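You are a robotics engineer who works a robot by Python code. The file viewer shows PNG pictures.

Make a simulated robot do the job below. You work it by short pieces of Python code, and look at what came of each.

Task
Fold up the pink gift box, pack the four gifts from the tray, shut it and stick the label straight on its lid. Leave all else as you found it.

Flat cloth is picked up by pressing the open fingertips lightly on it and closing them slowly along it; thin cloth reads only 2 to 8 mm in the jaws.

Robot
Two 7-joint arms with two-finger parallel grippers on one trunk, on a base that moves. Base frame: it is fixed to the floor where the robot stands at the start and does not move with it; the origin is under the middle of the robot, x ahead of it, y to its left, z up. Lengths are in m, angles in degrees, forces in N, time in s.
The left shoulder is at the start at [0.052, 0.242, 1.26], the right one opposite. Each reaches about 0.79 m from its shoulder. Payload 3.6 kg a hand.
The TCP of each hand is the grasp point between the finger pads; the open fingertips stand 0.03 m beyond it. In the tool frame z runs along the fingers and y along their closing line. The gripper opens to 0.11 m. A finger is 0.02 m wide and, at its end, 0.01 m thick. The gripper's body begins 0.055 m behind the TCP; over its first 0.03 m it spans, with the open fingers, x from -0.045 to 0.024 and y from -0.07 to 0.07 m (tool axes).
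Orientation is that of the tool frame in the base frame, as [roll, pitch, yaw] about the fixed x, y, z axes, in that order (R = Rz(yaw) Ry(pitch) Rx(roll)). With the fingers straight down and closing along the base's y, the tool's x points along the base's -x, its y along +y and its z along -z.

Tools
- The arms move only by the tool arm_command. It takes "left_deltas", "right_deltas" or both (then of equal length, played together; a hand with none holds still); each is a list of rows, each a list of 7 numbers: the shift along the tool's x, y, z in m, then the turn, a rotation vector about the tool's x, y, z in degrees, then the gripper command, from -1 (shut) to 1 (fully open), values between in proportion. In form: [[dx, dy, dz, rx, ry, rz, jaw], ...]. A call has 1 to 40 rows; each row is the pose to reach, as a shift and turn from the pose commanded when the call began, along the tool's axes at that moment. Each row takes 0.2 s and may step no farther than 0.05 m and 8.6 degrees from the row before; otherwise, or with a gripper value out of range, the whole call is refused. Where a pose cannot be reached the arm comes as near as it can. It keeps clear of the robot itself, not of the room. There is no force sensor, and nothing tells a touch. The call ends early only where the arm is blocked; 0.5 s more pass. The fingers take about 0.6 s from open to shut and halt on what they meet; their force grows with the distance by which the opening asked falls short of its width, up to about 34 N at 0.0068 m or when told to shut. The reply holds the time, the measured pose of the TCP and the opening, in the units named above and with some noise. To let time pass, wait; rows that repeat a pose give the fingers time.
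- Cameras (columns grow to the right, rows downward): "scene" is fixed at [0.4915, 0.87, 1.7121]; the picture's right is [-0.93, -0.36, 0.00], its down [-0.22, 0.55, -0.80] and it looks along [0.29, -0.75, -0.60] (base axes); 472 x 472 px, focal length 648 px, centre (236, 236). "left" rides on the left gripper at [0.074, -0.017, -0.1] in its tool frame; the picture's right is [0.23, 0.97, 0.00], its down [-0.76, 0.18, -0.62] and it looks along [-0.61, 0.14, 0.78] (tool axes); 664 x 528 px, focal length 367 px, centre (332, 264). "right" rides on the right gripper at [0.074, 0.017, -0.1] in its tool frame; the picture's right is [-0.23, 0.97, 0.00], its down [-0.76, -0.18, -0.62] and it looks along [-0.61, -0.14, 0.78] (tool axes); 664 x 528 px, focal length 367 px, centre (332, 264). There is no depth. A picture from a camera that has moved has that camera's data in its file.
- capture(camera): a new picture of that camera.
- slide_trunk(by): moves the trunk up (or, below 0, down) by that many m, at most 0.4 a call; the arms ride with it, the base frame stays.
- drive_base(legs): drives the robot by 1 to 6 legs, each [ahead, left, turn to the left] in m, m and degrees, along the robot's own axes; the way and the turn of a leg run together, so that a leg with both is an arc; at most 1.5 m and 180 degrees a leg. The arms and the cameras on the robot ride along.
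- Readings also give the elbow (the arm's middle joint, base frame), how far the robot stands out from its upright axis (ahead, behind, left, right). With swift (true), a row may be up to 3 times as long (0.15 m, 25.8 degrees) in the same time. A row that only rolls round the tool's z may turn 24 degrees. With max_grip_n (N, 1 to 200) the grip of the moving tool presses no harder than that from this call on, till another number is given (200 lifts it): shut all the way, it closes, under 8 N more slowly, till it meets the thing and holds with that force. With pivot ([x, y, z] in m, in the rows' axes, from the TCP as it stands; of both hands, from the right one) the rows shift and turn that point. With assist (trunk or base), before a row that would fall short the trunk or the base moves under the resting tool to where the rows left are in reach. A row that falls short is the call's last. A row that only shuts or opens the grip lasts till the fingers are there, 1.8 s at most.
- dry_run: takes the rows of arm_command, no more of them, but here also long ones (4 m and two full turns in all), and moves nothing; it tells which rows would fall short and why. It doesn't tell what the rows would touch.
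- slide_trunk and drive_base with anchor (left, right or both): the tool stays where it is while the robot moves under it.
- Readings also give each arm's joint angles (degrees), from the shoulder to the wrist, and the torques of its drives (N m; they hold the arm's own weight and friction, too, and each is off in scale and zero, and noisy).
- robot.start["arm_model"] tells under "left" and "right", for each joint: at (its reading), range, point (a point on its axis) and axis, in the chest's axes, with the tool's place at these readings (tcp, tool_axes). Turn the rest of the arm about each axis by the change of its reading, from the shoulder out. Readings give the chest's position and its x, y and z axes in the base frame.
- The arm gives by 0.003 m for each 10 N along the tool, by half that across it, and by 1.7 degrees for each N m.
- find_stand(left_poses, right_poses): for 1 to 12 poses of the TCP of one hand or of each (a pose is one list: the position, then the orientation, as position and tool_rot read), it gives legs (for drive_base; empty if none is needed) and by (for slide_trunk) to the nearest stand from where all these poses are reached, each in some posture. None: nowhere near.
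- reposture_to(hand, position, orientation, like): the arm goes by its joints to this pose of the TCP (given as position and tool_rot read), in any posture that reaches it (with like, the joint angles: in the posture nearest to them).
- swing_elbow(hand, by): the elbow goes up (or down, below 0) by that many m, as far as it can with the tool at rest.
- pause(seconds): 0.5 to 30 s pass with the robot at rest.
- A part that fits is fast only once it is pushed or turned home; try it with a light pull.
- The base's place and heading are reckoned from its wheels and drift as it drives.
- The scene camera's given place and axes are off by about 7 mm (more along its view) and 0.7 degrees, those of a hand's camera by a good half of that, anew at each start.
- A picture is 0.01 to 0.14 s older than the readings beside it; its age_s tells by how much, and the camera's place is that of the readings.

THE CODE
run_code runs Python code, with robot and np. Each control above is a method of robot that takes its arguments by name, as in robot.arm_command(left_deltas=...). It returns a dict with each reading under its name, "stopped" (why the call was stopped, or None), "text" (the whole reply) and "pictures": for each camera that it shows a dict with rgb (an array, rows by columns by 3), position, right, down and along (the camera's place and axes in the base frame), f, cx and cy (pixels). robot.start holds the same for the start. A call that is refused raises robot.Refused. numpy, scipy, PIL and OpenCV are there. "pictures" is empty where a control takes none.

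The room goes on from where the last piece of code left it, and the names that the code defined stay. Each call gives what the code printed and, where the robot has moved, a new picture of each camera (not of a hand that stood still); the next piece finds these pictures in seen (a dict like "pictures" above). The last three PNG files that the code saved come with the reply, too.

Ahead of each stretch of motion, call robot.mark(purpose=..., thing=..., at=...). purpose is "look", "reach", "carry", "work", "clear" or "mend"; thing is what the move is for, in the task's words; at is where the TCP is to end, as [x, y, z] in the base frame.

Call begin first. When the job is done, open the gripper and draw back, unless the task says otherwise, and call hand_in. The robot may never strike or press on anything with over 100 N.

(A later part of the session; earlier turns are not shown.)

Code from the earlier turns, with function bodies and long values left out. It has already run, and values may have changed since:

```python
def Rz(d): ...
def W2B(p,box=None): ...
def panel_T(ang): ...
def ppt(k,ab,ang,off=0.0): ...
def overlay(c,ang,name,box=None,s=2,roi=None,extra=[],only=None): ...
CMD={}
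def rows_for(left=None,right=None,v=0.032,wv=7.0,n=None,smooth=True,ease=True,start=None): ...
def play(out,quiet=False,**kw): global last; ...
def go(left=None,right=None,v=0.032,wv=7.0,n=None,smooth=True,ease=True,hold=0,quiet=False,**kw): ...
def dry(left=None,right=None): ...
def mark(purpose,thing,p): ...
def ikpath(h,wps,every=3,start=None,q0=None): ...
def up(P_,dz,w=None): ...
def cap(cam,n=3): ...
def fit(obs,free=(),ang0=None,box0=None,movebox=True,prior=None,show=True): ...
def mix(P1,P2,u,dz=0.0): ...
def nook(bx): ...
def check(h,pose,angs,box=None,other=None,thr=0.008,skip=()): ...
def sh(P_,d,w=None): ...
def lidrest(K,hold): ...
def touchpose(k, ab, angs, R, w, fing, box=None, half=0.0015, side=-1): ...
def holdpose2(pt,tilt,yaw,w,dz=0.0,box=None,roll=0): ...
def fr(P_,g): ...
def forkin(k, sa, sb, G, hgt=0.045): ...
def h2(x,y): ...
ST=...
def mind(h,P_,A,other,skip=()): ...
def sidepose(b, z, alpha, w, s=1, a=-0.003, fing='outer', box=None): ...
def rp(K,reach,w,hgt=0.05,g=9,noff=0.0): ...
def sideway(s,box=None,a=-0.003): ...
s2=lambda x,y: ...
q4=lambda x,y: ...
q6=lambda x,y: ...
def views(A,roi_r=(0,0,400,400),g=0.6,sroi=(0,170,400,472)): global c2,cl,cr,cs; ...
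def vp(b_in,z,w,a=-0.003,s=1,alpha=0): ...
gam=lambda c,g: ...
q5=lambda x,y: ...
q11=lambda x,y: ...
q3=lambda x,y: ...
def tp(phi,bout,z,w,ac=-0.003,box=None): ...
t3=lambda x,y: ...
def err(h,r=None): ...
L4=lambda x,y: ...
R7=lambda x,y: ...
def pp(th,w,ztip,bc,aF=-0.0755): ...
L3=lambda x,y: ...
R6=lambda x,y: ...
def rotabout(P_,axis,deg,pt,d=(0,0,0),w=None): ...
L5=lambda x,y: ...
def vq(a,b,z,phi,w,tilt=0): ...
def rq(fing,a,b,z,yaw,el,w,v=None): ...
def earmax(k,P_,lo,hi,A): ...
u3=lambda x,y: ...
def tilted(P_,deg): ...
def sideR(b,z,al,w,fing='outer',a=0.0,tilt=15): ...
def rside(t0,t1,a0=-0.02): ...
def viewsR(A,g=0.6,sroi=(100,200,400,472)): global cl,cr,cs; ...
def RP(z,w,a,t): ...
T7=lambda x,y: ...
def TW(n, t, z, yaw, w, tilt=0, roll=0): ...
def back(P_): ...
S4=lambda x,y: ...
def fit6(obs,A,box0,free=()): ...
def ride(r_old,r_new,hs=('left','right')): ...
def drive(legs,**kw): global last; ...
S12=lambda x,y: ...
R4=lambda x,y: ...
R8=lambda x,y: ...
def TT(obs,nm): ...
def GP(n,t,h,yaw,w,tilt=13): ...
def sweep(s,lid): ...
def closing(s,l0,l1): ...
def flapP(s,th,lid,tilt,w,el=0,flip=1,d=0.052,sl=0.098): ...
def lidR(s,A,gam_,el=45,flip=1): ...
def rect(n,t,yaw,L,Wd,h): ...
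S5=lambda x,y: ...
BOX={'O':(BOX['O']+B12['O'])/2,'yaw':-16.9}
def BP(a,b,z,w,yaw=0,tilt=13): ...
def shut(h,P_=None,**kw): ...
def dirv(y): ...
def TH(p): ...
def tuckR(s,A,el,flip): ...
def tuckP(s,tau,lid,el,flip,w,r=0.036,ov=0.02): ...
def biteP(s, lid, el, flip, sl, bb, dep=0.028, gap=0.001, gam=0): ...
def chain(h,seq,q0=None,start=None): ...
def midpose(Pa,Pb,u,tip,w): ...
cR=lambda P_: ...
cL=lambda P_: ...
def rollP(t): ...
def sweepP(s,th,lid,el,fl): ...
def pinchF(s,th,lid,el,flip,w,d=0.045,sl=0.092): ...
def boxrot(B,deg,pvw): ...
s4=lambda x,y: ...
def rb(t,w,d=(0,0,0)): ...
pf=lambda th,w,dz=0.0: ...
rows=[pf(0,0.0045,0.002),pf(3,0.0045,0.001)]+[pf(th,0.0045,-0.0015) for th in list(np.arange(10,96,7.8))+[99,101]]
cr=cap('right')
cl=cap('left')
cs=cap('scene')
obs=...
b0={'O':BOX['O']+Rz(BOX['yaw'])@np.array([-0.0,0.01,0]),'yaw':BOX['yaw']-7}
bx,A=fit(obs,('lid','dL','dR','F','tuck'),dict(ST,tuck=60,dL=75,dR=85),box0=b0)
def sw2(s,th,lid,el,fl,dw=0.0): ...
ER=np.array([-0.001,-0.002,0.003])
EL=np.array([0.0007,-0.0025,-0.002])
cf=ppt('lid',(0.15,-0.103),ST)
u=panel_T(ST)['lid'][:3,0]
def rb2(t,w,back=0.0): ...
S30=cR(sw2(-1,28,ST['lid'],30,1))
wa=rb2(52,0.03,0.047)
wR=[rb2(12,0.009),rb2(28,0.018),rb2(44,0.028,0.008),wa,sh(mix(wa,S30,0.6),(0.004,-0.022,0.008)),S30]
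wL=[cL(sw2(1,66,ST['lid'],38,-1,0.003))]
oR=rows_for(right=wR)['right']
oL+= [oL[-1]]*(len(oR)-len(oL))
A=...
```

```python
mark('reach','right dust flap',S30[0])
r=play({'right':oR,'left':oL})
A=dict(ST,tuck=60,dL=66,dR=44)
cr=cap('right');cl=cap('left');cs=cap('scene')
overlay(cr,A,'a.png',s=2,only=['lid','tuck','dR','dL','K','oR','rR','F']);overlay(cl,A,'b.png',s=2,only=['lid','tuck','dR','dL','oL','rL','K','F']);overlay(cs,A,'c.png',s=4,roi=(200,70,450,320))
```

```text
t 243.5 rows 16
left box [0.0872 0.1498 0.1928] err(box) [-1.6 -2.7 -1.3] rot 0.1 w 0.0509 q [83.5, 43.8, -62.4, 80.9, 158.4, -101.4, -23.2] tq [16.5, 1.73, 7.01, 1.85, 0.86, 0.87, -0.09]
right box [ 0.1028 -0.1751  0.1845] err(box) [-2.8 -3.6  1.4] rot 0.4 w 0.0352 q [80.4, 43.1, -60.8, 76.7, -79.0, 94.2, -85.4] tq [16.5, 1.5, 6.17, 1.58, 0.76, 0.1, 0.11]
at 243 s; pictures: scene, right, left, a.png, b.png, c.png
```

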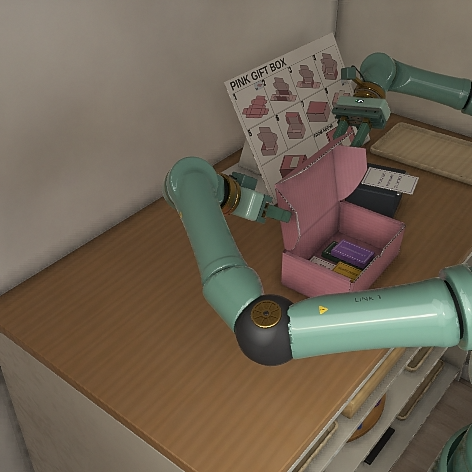

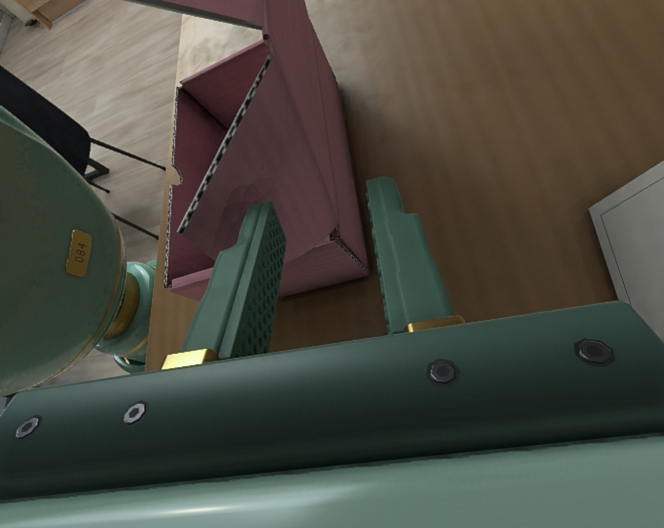

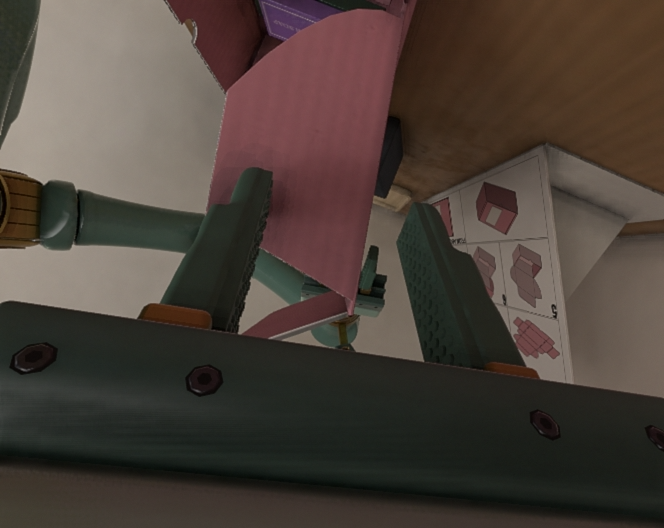

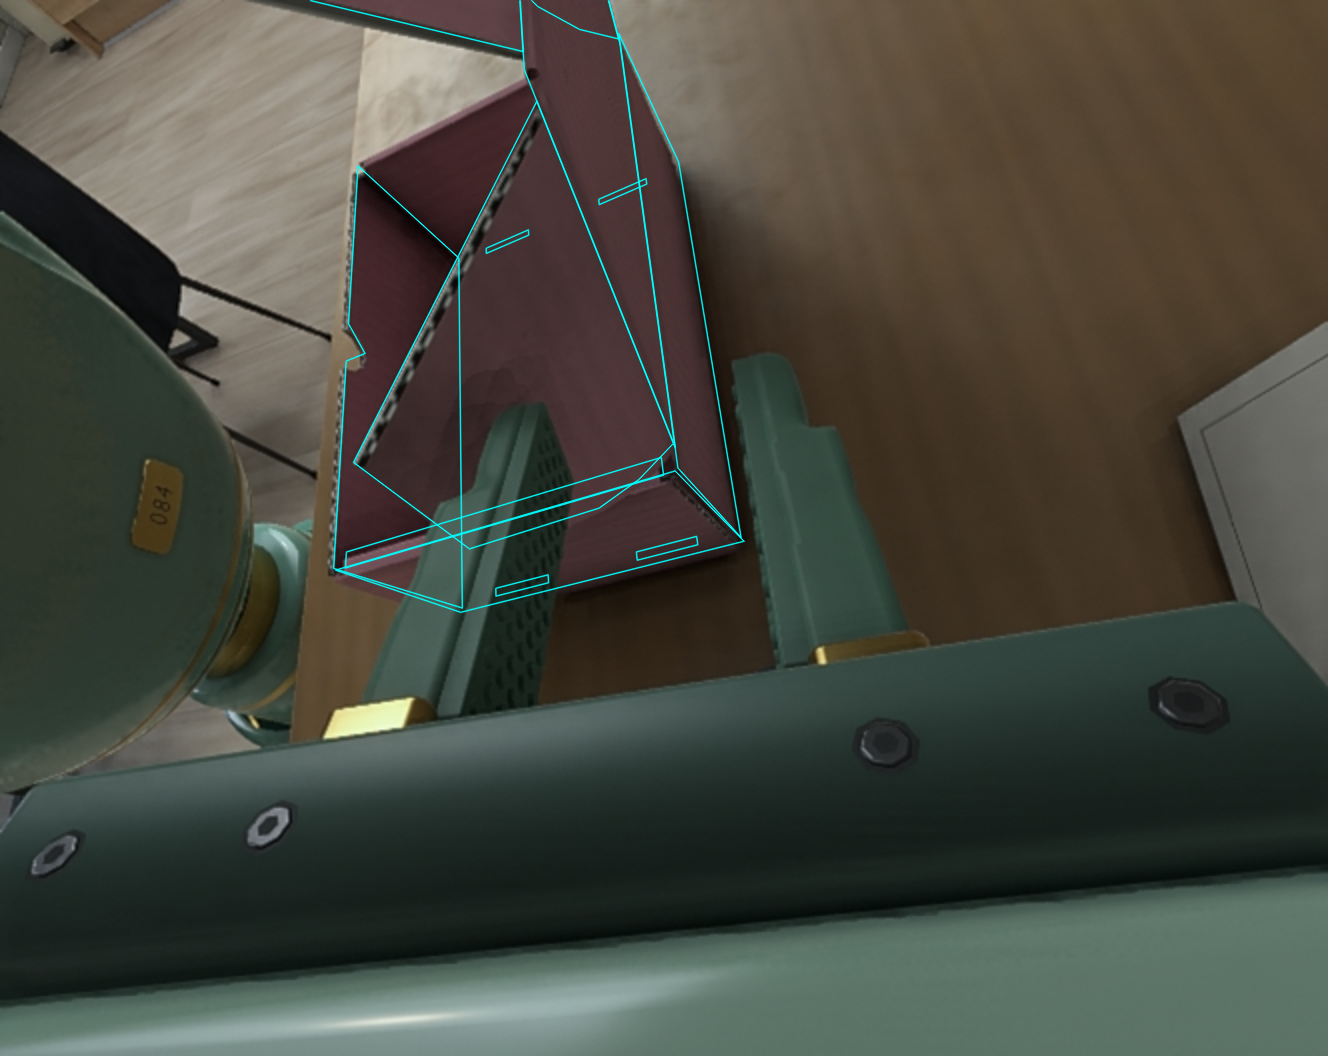

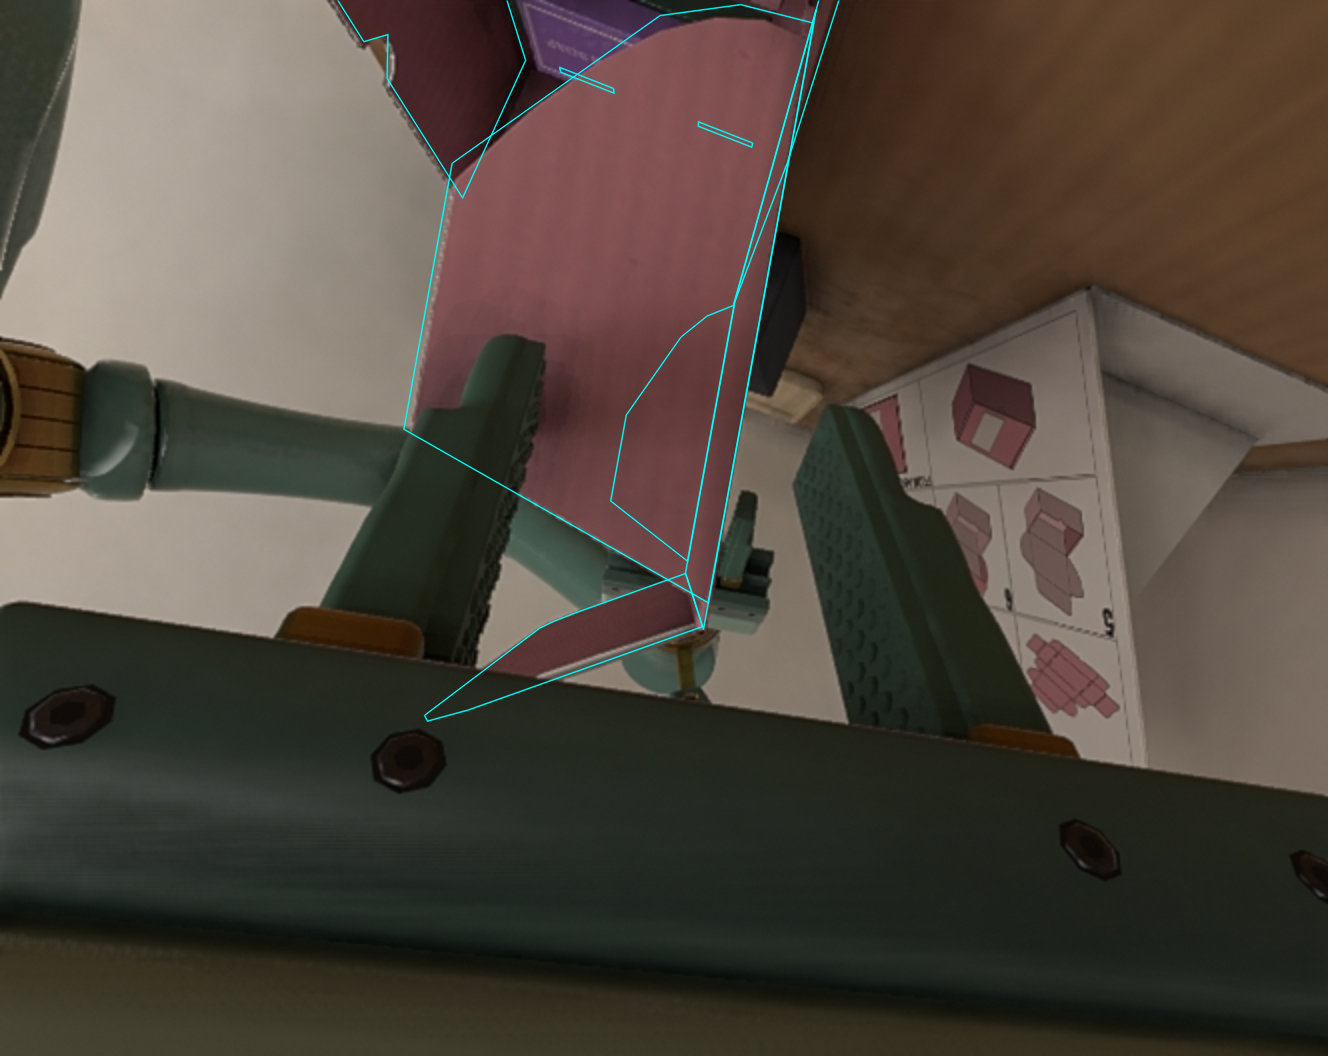

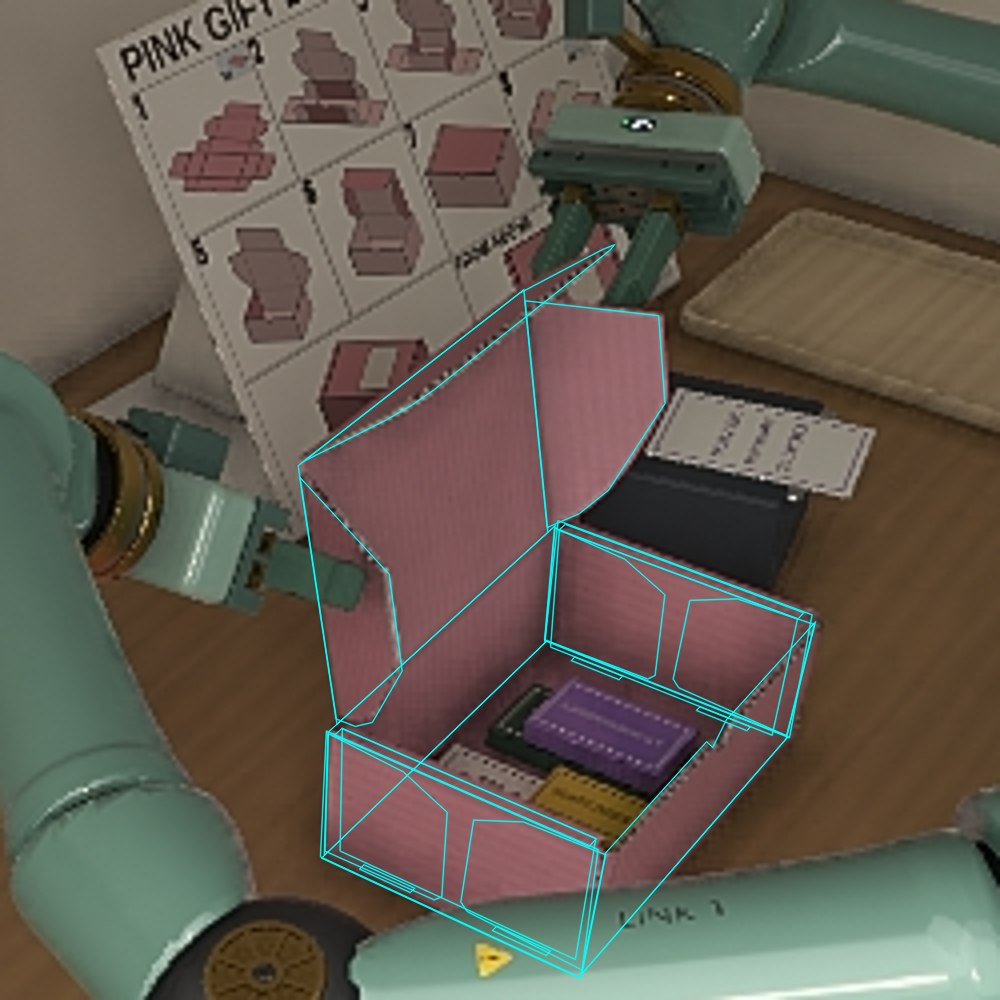

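```python
ER=np.array([-0.0015,-0.002,0.002]);EL=np.array([-0.0005,-0.001,-0.0015])
thR=[34,43,52,61,69,77,85,92,96,97,97,97];thL=[66,66,66,67,71,78,85,92,96,97,97,97];lids=[-10.4]*8+[-8.5,-4,1,4]
out={'right':[cR(sw2(-1,th,l,30,1)) for th,l in zip(thR,lids)],'left':[cL(sw2(1,th,l,38,-1,0.003*(95-th)/29 if th<95 else 0)) for th,l in zip(thL,lids)]}
mark('work','dust flaps of the lid',out['right'][-1][0])
r=play(out)
A=dict(ST,tuck=60,dL=97,dR=97,lid=3)
cr=cap('right');cl=cap('left');cs=cap('scene')
overlay(cr,A,'a.png',s=2,only=['lid','tuck','dR','dL','K','oR','rR','F']);overlay(cl,A,'b.png',s=2,only=['lid','tuck','dR','dL','oL','rL','K','F']);overlay(cs,A,'c.png',s=4,roi=(200,70,450,320))
```

```text
t 246.2 rows 12
left box [0.0522 0.1194 0.1943] err(box) [-1.  -1.9  0.8] rot 0.4 w 0.0532 q [79.1, 45.4, -57.6, 95.9, 146.6, -93.1, -30.1] tq [15.8, 0.37, 6.41, 1.12, 0.66, 0.77, -0.13]
right box [ 0.0532 -0.1214  0.1915] err(box) [-1.7 -2.   4.4] rot 0.3 w 0.0533 q [78.8, 42.0, -60.0, 89.2, -80.4, 91.5, -94.2] tq [15.24, 0.79, 6.24, 1.61, 0.65, -0.19, 0.08]
at 246 s; pictures: scene, right, left, a.png, b.png, c.png
```

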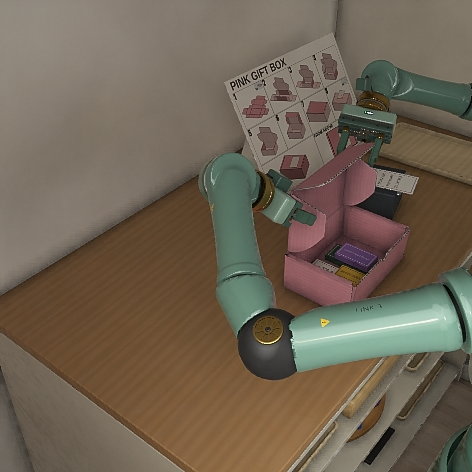

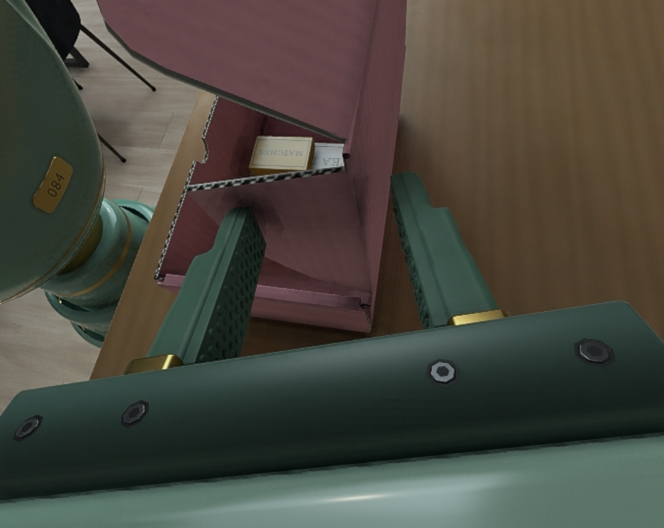

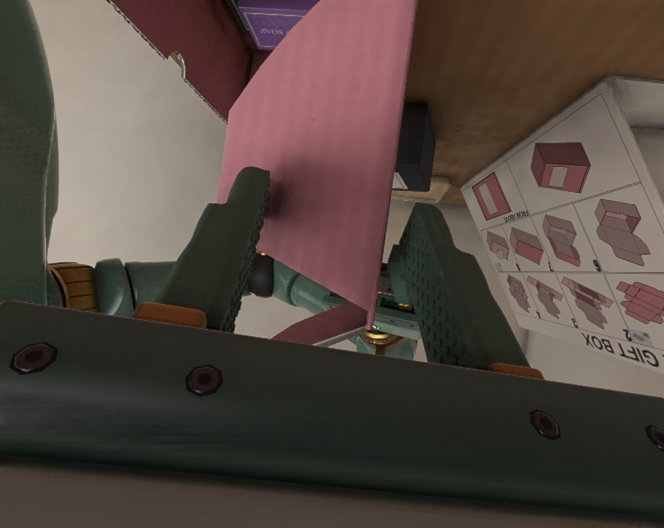

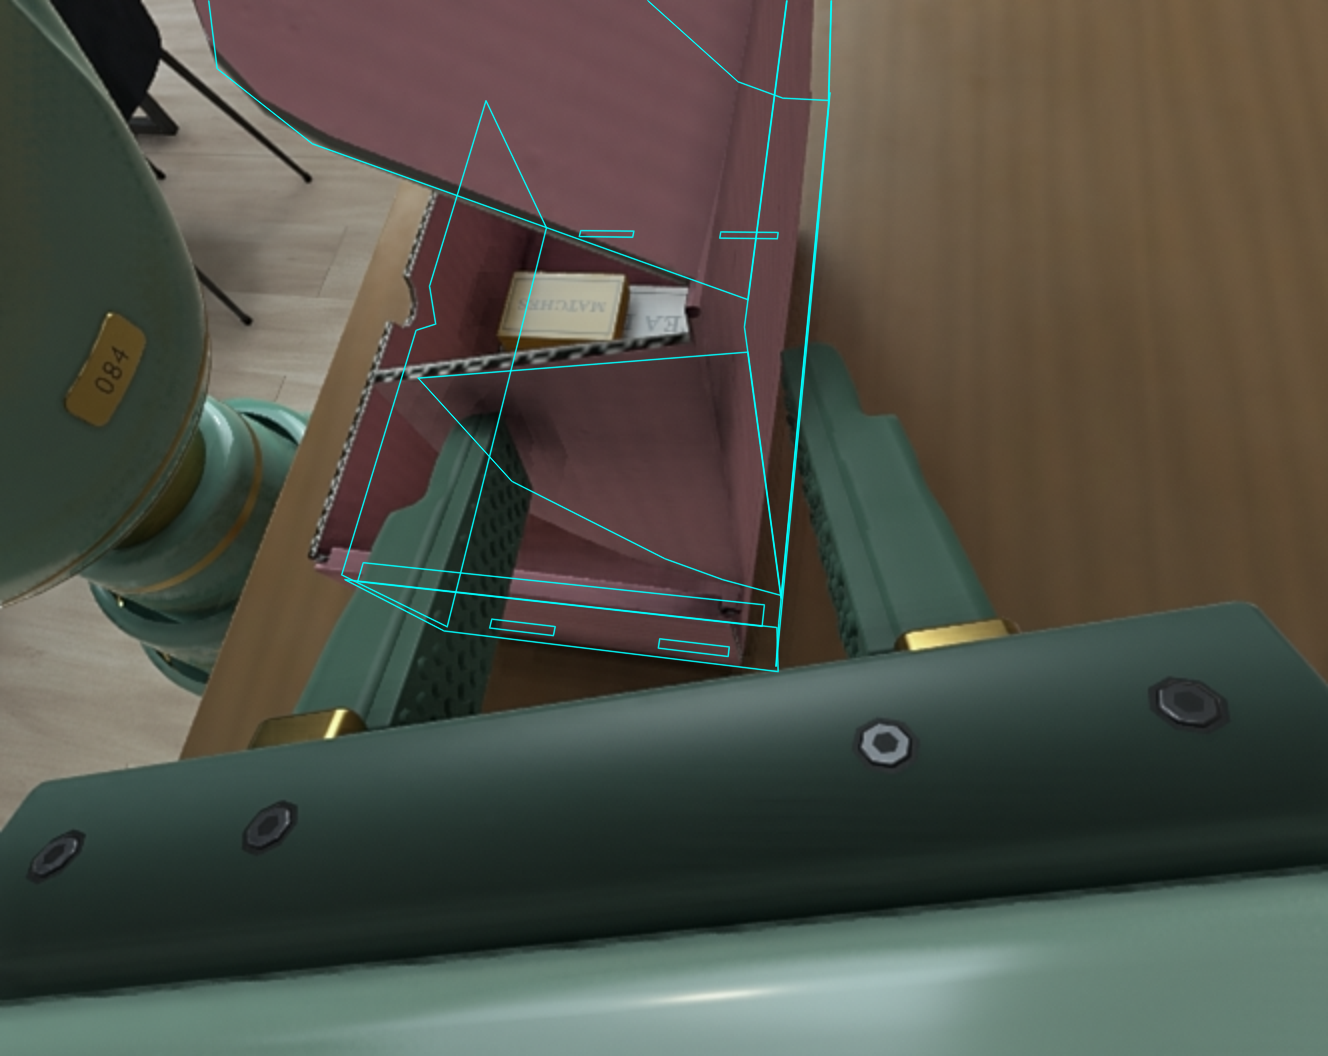

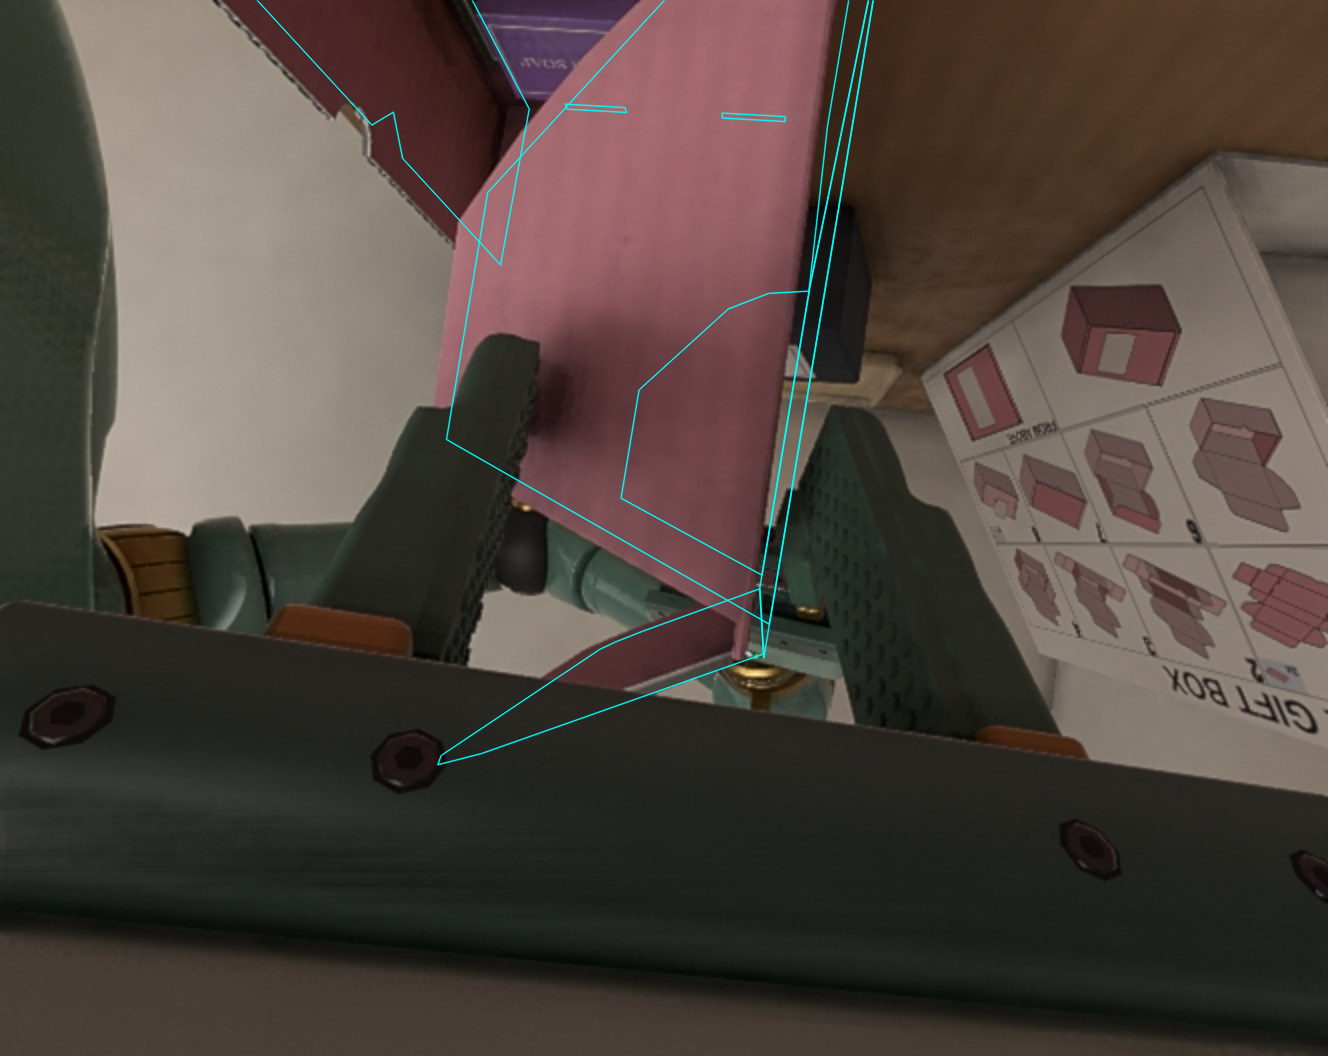

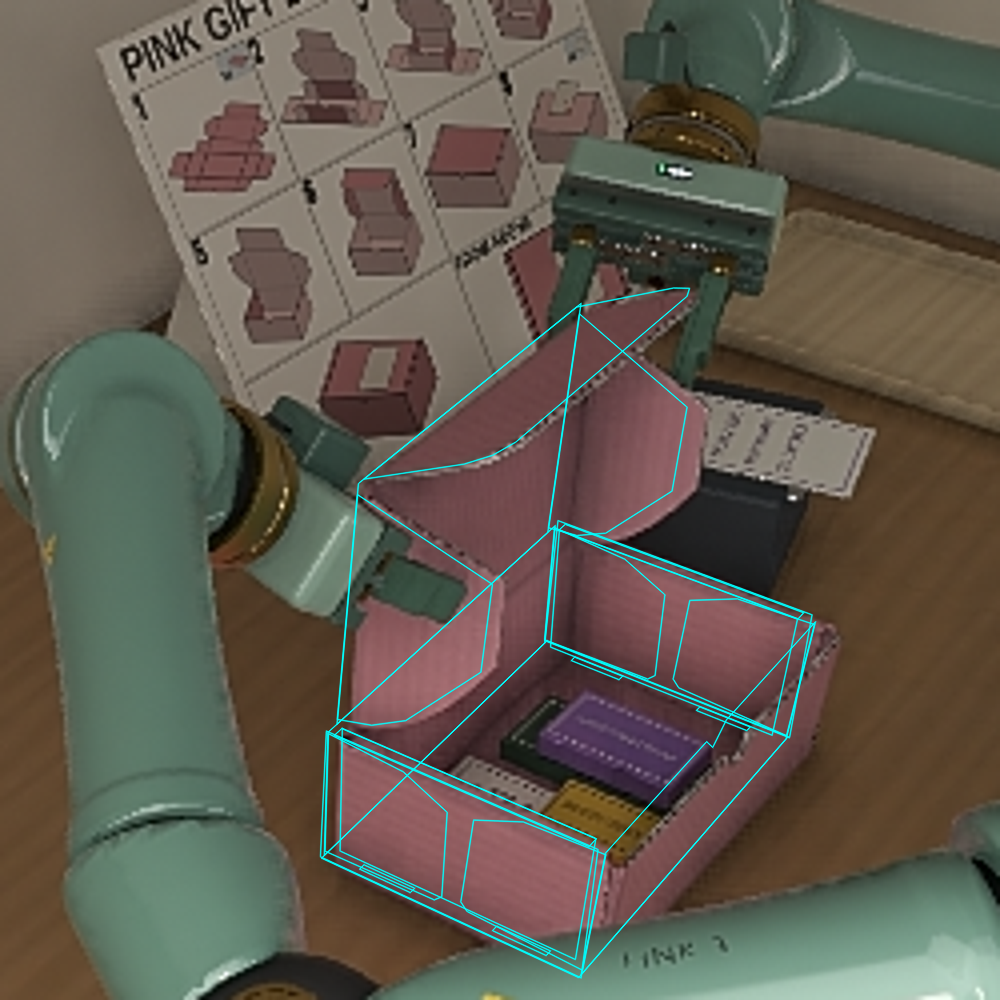

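```python
obs=[(cs,'F',(-0.1505,-0.111),s4(838,634),0),(cs,'F',(-0.1505,0.111),s4(622,872),0),(cs,'lid',(0.29,0.103),s4(372,490),0),(cs,'dR',(0.21,-0.172),s4(697,490),0),(cs,'dL',(0.21,0.172),s4(499,672),0),
(cl,'dL',(0.21,0.172),h2(459,222),-0.0015),(cl,'lid',(0.29,0.103),h2(740,657),0),
(cr,'lid',(0.29,-0.103),h2(693,312),0),(cr,'dR',(0.284,-0.103),h2(688,337),0),(cr,'dR',(0.26,-0.172),h2(376,378),0),(cr,'F',(-0.1505,-0.111),h2(314,556),0),(cr,'base',(0.0735,-0.1145),h2(742,662),0),(cr,'K',(0.15,-0.111),h2(742,608),0),(cr,'tuck',(0.347,-0.0985),h2(315,138),0)]
b0={'O':BOX['O']+Rz(BOX['yaw'])@np.array([-0.012,0.0,0]),'yaw':BOX['yaw']}
bx,A=fit(obs,('lid','dL','dR','F','tuck'),dict(ST,tuck=60,dL=97,dR=97,lid=2),box0=b0)
x=fit6(obs,A,bx,('lid','dL','dR'))
overlay(cr,A,'a.png',box=bx,s=2,only=['lid','tuck','dR','dL','K','oR','rR','F','oL','rL']);overlay(cl,A,'b.png',box=bx,s=2,only=['lid','tuck','dR','dL','oL','rL','K','F']);overlay(cs,A,'c.png',box=bx,s=4,roi=(200,70,450,320))
```

```text
box [0.6657 0.0457 0.8619] -15.63 shift [0.9791 4.3359] {'lid': -0.0, 'dL': 105.2, 'dR': 91.6, 'F': 87.3, 'tuck': 67.7} res [ 0.9  1.   2.7  0.7  1.7  3.1  1.6  6.9 10.4  3.7  0.7  1.7  2.8 15.2]
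shift(box axes) mm [-1.8  2.9 -1.6] rot [ 0.4  0.1 -0.1 -0.4  2.4 -0.6] res [ 2.3  0.5  3.   1.4  1.7  3.8  2.   5.3  9.   2.7  2.1  2.8  5.9 12.4]
at 246 s; pictures: a.png, b.png, c.png
```

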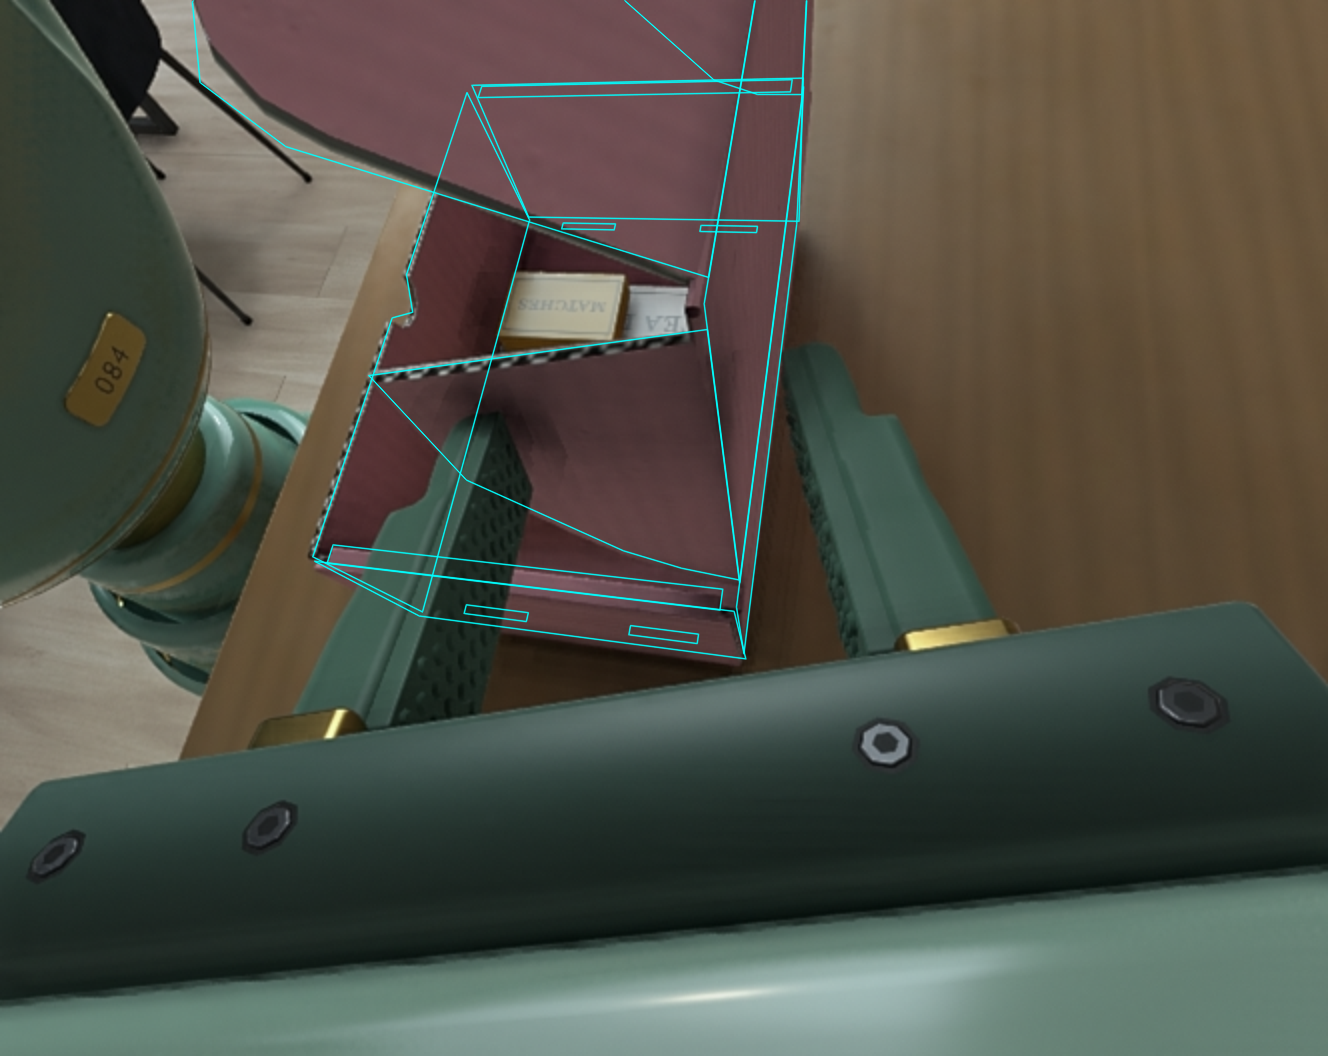

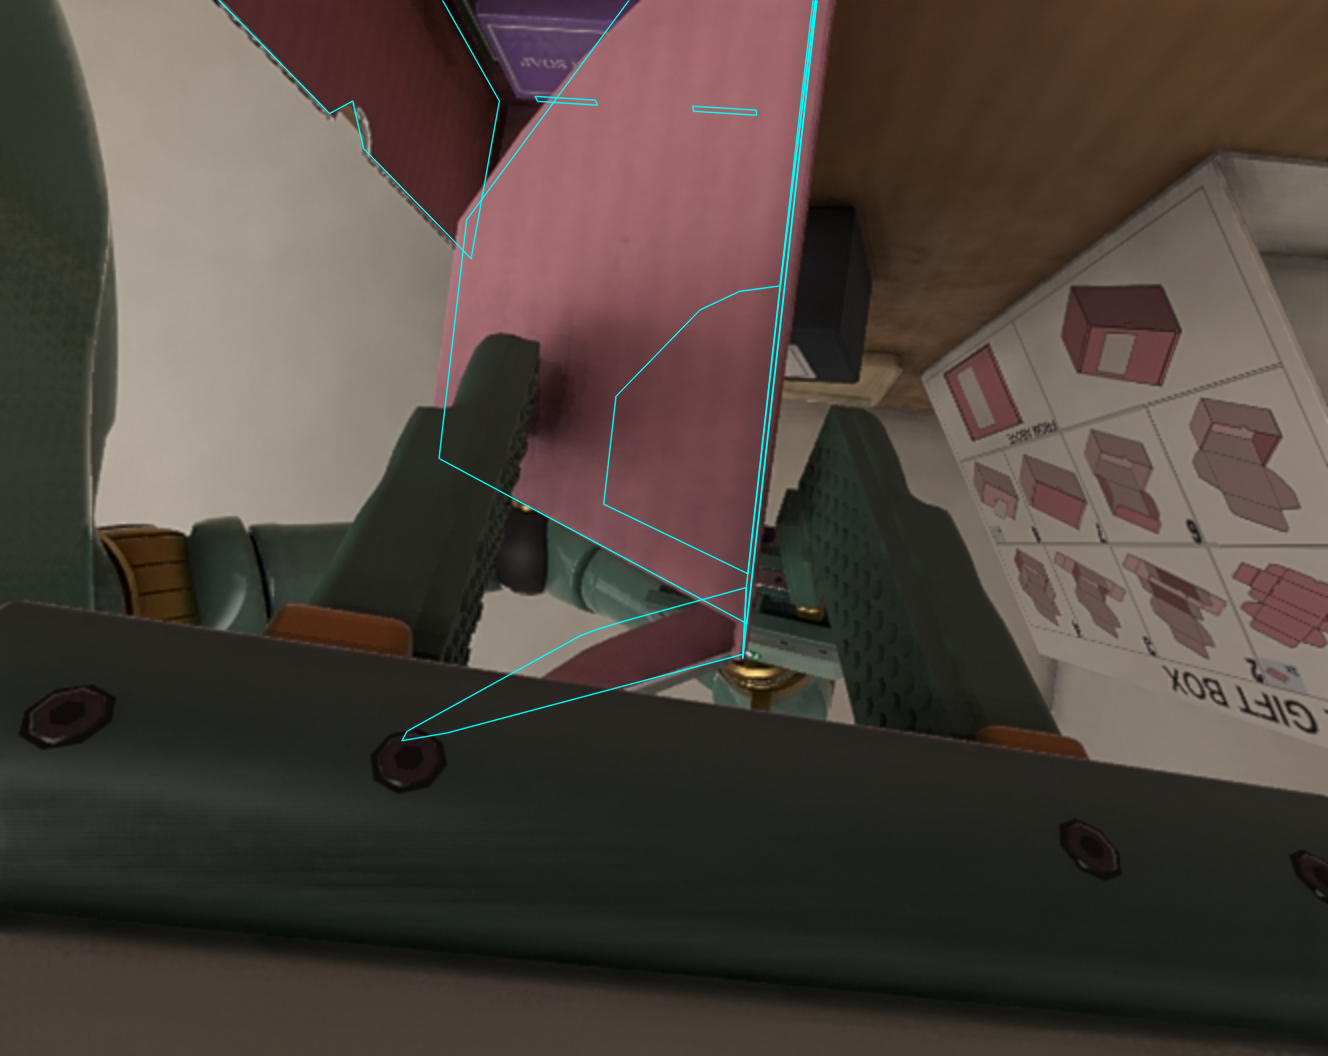

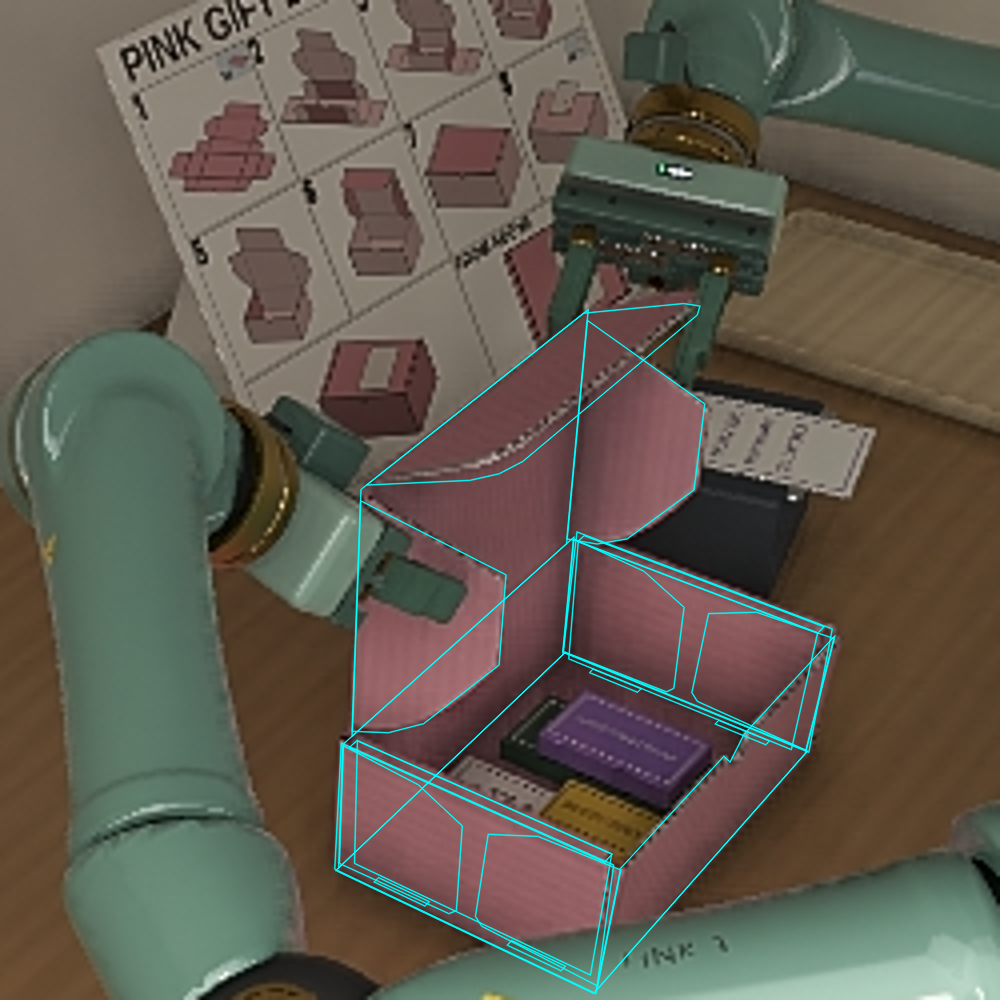

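```python
BOX.update(bx);BOX['O']=BOX['O']+Rz(BOX['yaw'])@np.array([-0.001,-0.001,0])
H=ppt('lid',(0.15,0),ST);print(H)
def narrow(P_,dw,lowsign):
    # close by dw while the finger on the lowsign side stays where it is
    return (P_[0]+P_[1]@np.array([0,lowsign*dw/2,0]),P_[1],P_[2]-dw)
RB=sh(narrow(CMD['right'],0.008,-1),(0,0.003,0));LB=narrow(CMD['left'],0.007,-1)
for h,P_ in (('right',RB),('left',LB)):
    print(h,check(h,sh(P_,err(h)/1000),dict(ST,lid=1,dL=102,dR=96,tuck=60),thr=0.012))
def arc(P_,t): return rotabout(P_,(0,-1,0),t,H)
ts=[1.5,5,10,15,20,23]
out={'right':[arc(mix(CMD['right'],RB,min(1,(i+1)/2)),t) for i,t in enumerate(ts)],'left':[arc(mix(CMD['left'],LB,min(1,(i+1)/2)),t) for i,t in enumerate(ts)]}
mark('work','lid of the pink gift box',arc(RB,51)[0])
r=play(out)
A=dict(ST,tuck=60,dL=101,dR=97,lid=24)
cr=cap('right');cl=cap('left');cs=cap('scene')
overlay(cr,A,'a.png',s=2,only=['lid','tuck','dR','dL','K','oR','rR','F']);overlay(cl,A,'b.png',s=2,only=['lid','tuck','dR','dL','oL','rL','K','F']);overlay(cs,A,'c.png',s=4,roi=(200,70,450,320))
```

```text
[0.0739 0.     0.0775]
right tip+/lid 4, fin+/lid 10, tip+/dR 8, tip-/dR 1, fin+/dR 10
left tip+/lid 3, fin+/lid 7, tip+/dL 7, tip-/dL 1, fin+/dL 7
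t 247.9 rows 6
left box [0.016  0.1175 0.1787] err(box) [-1.4 -2.  -0.6] rot 0.4 w 0.0475 q [68.6, 56.3, -51.3, 120.3, 123.4, -74.1, -39.6] tq [11.86, 2.17, 5.62, 0.84, 0.38, 0.59, -0.13]
right box [ 0.0222 -0.1236  0.1783] err(box) [-1.4 -3.5  3.3] rot 0.6 w 0.0464 q [70.1, 52.5, -55.2, 112.6, -86.7, 71.8, -93.2] tq [12.73, 1.28, 6.15, 0.94, 0.51, -0.25, 0.06]
at 248 s; pictures: scene, right, left, a.png, b.png, c.png
```

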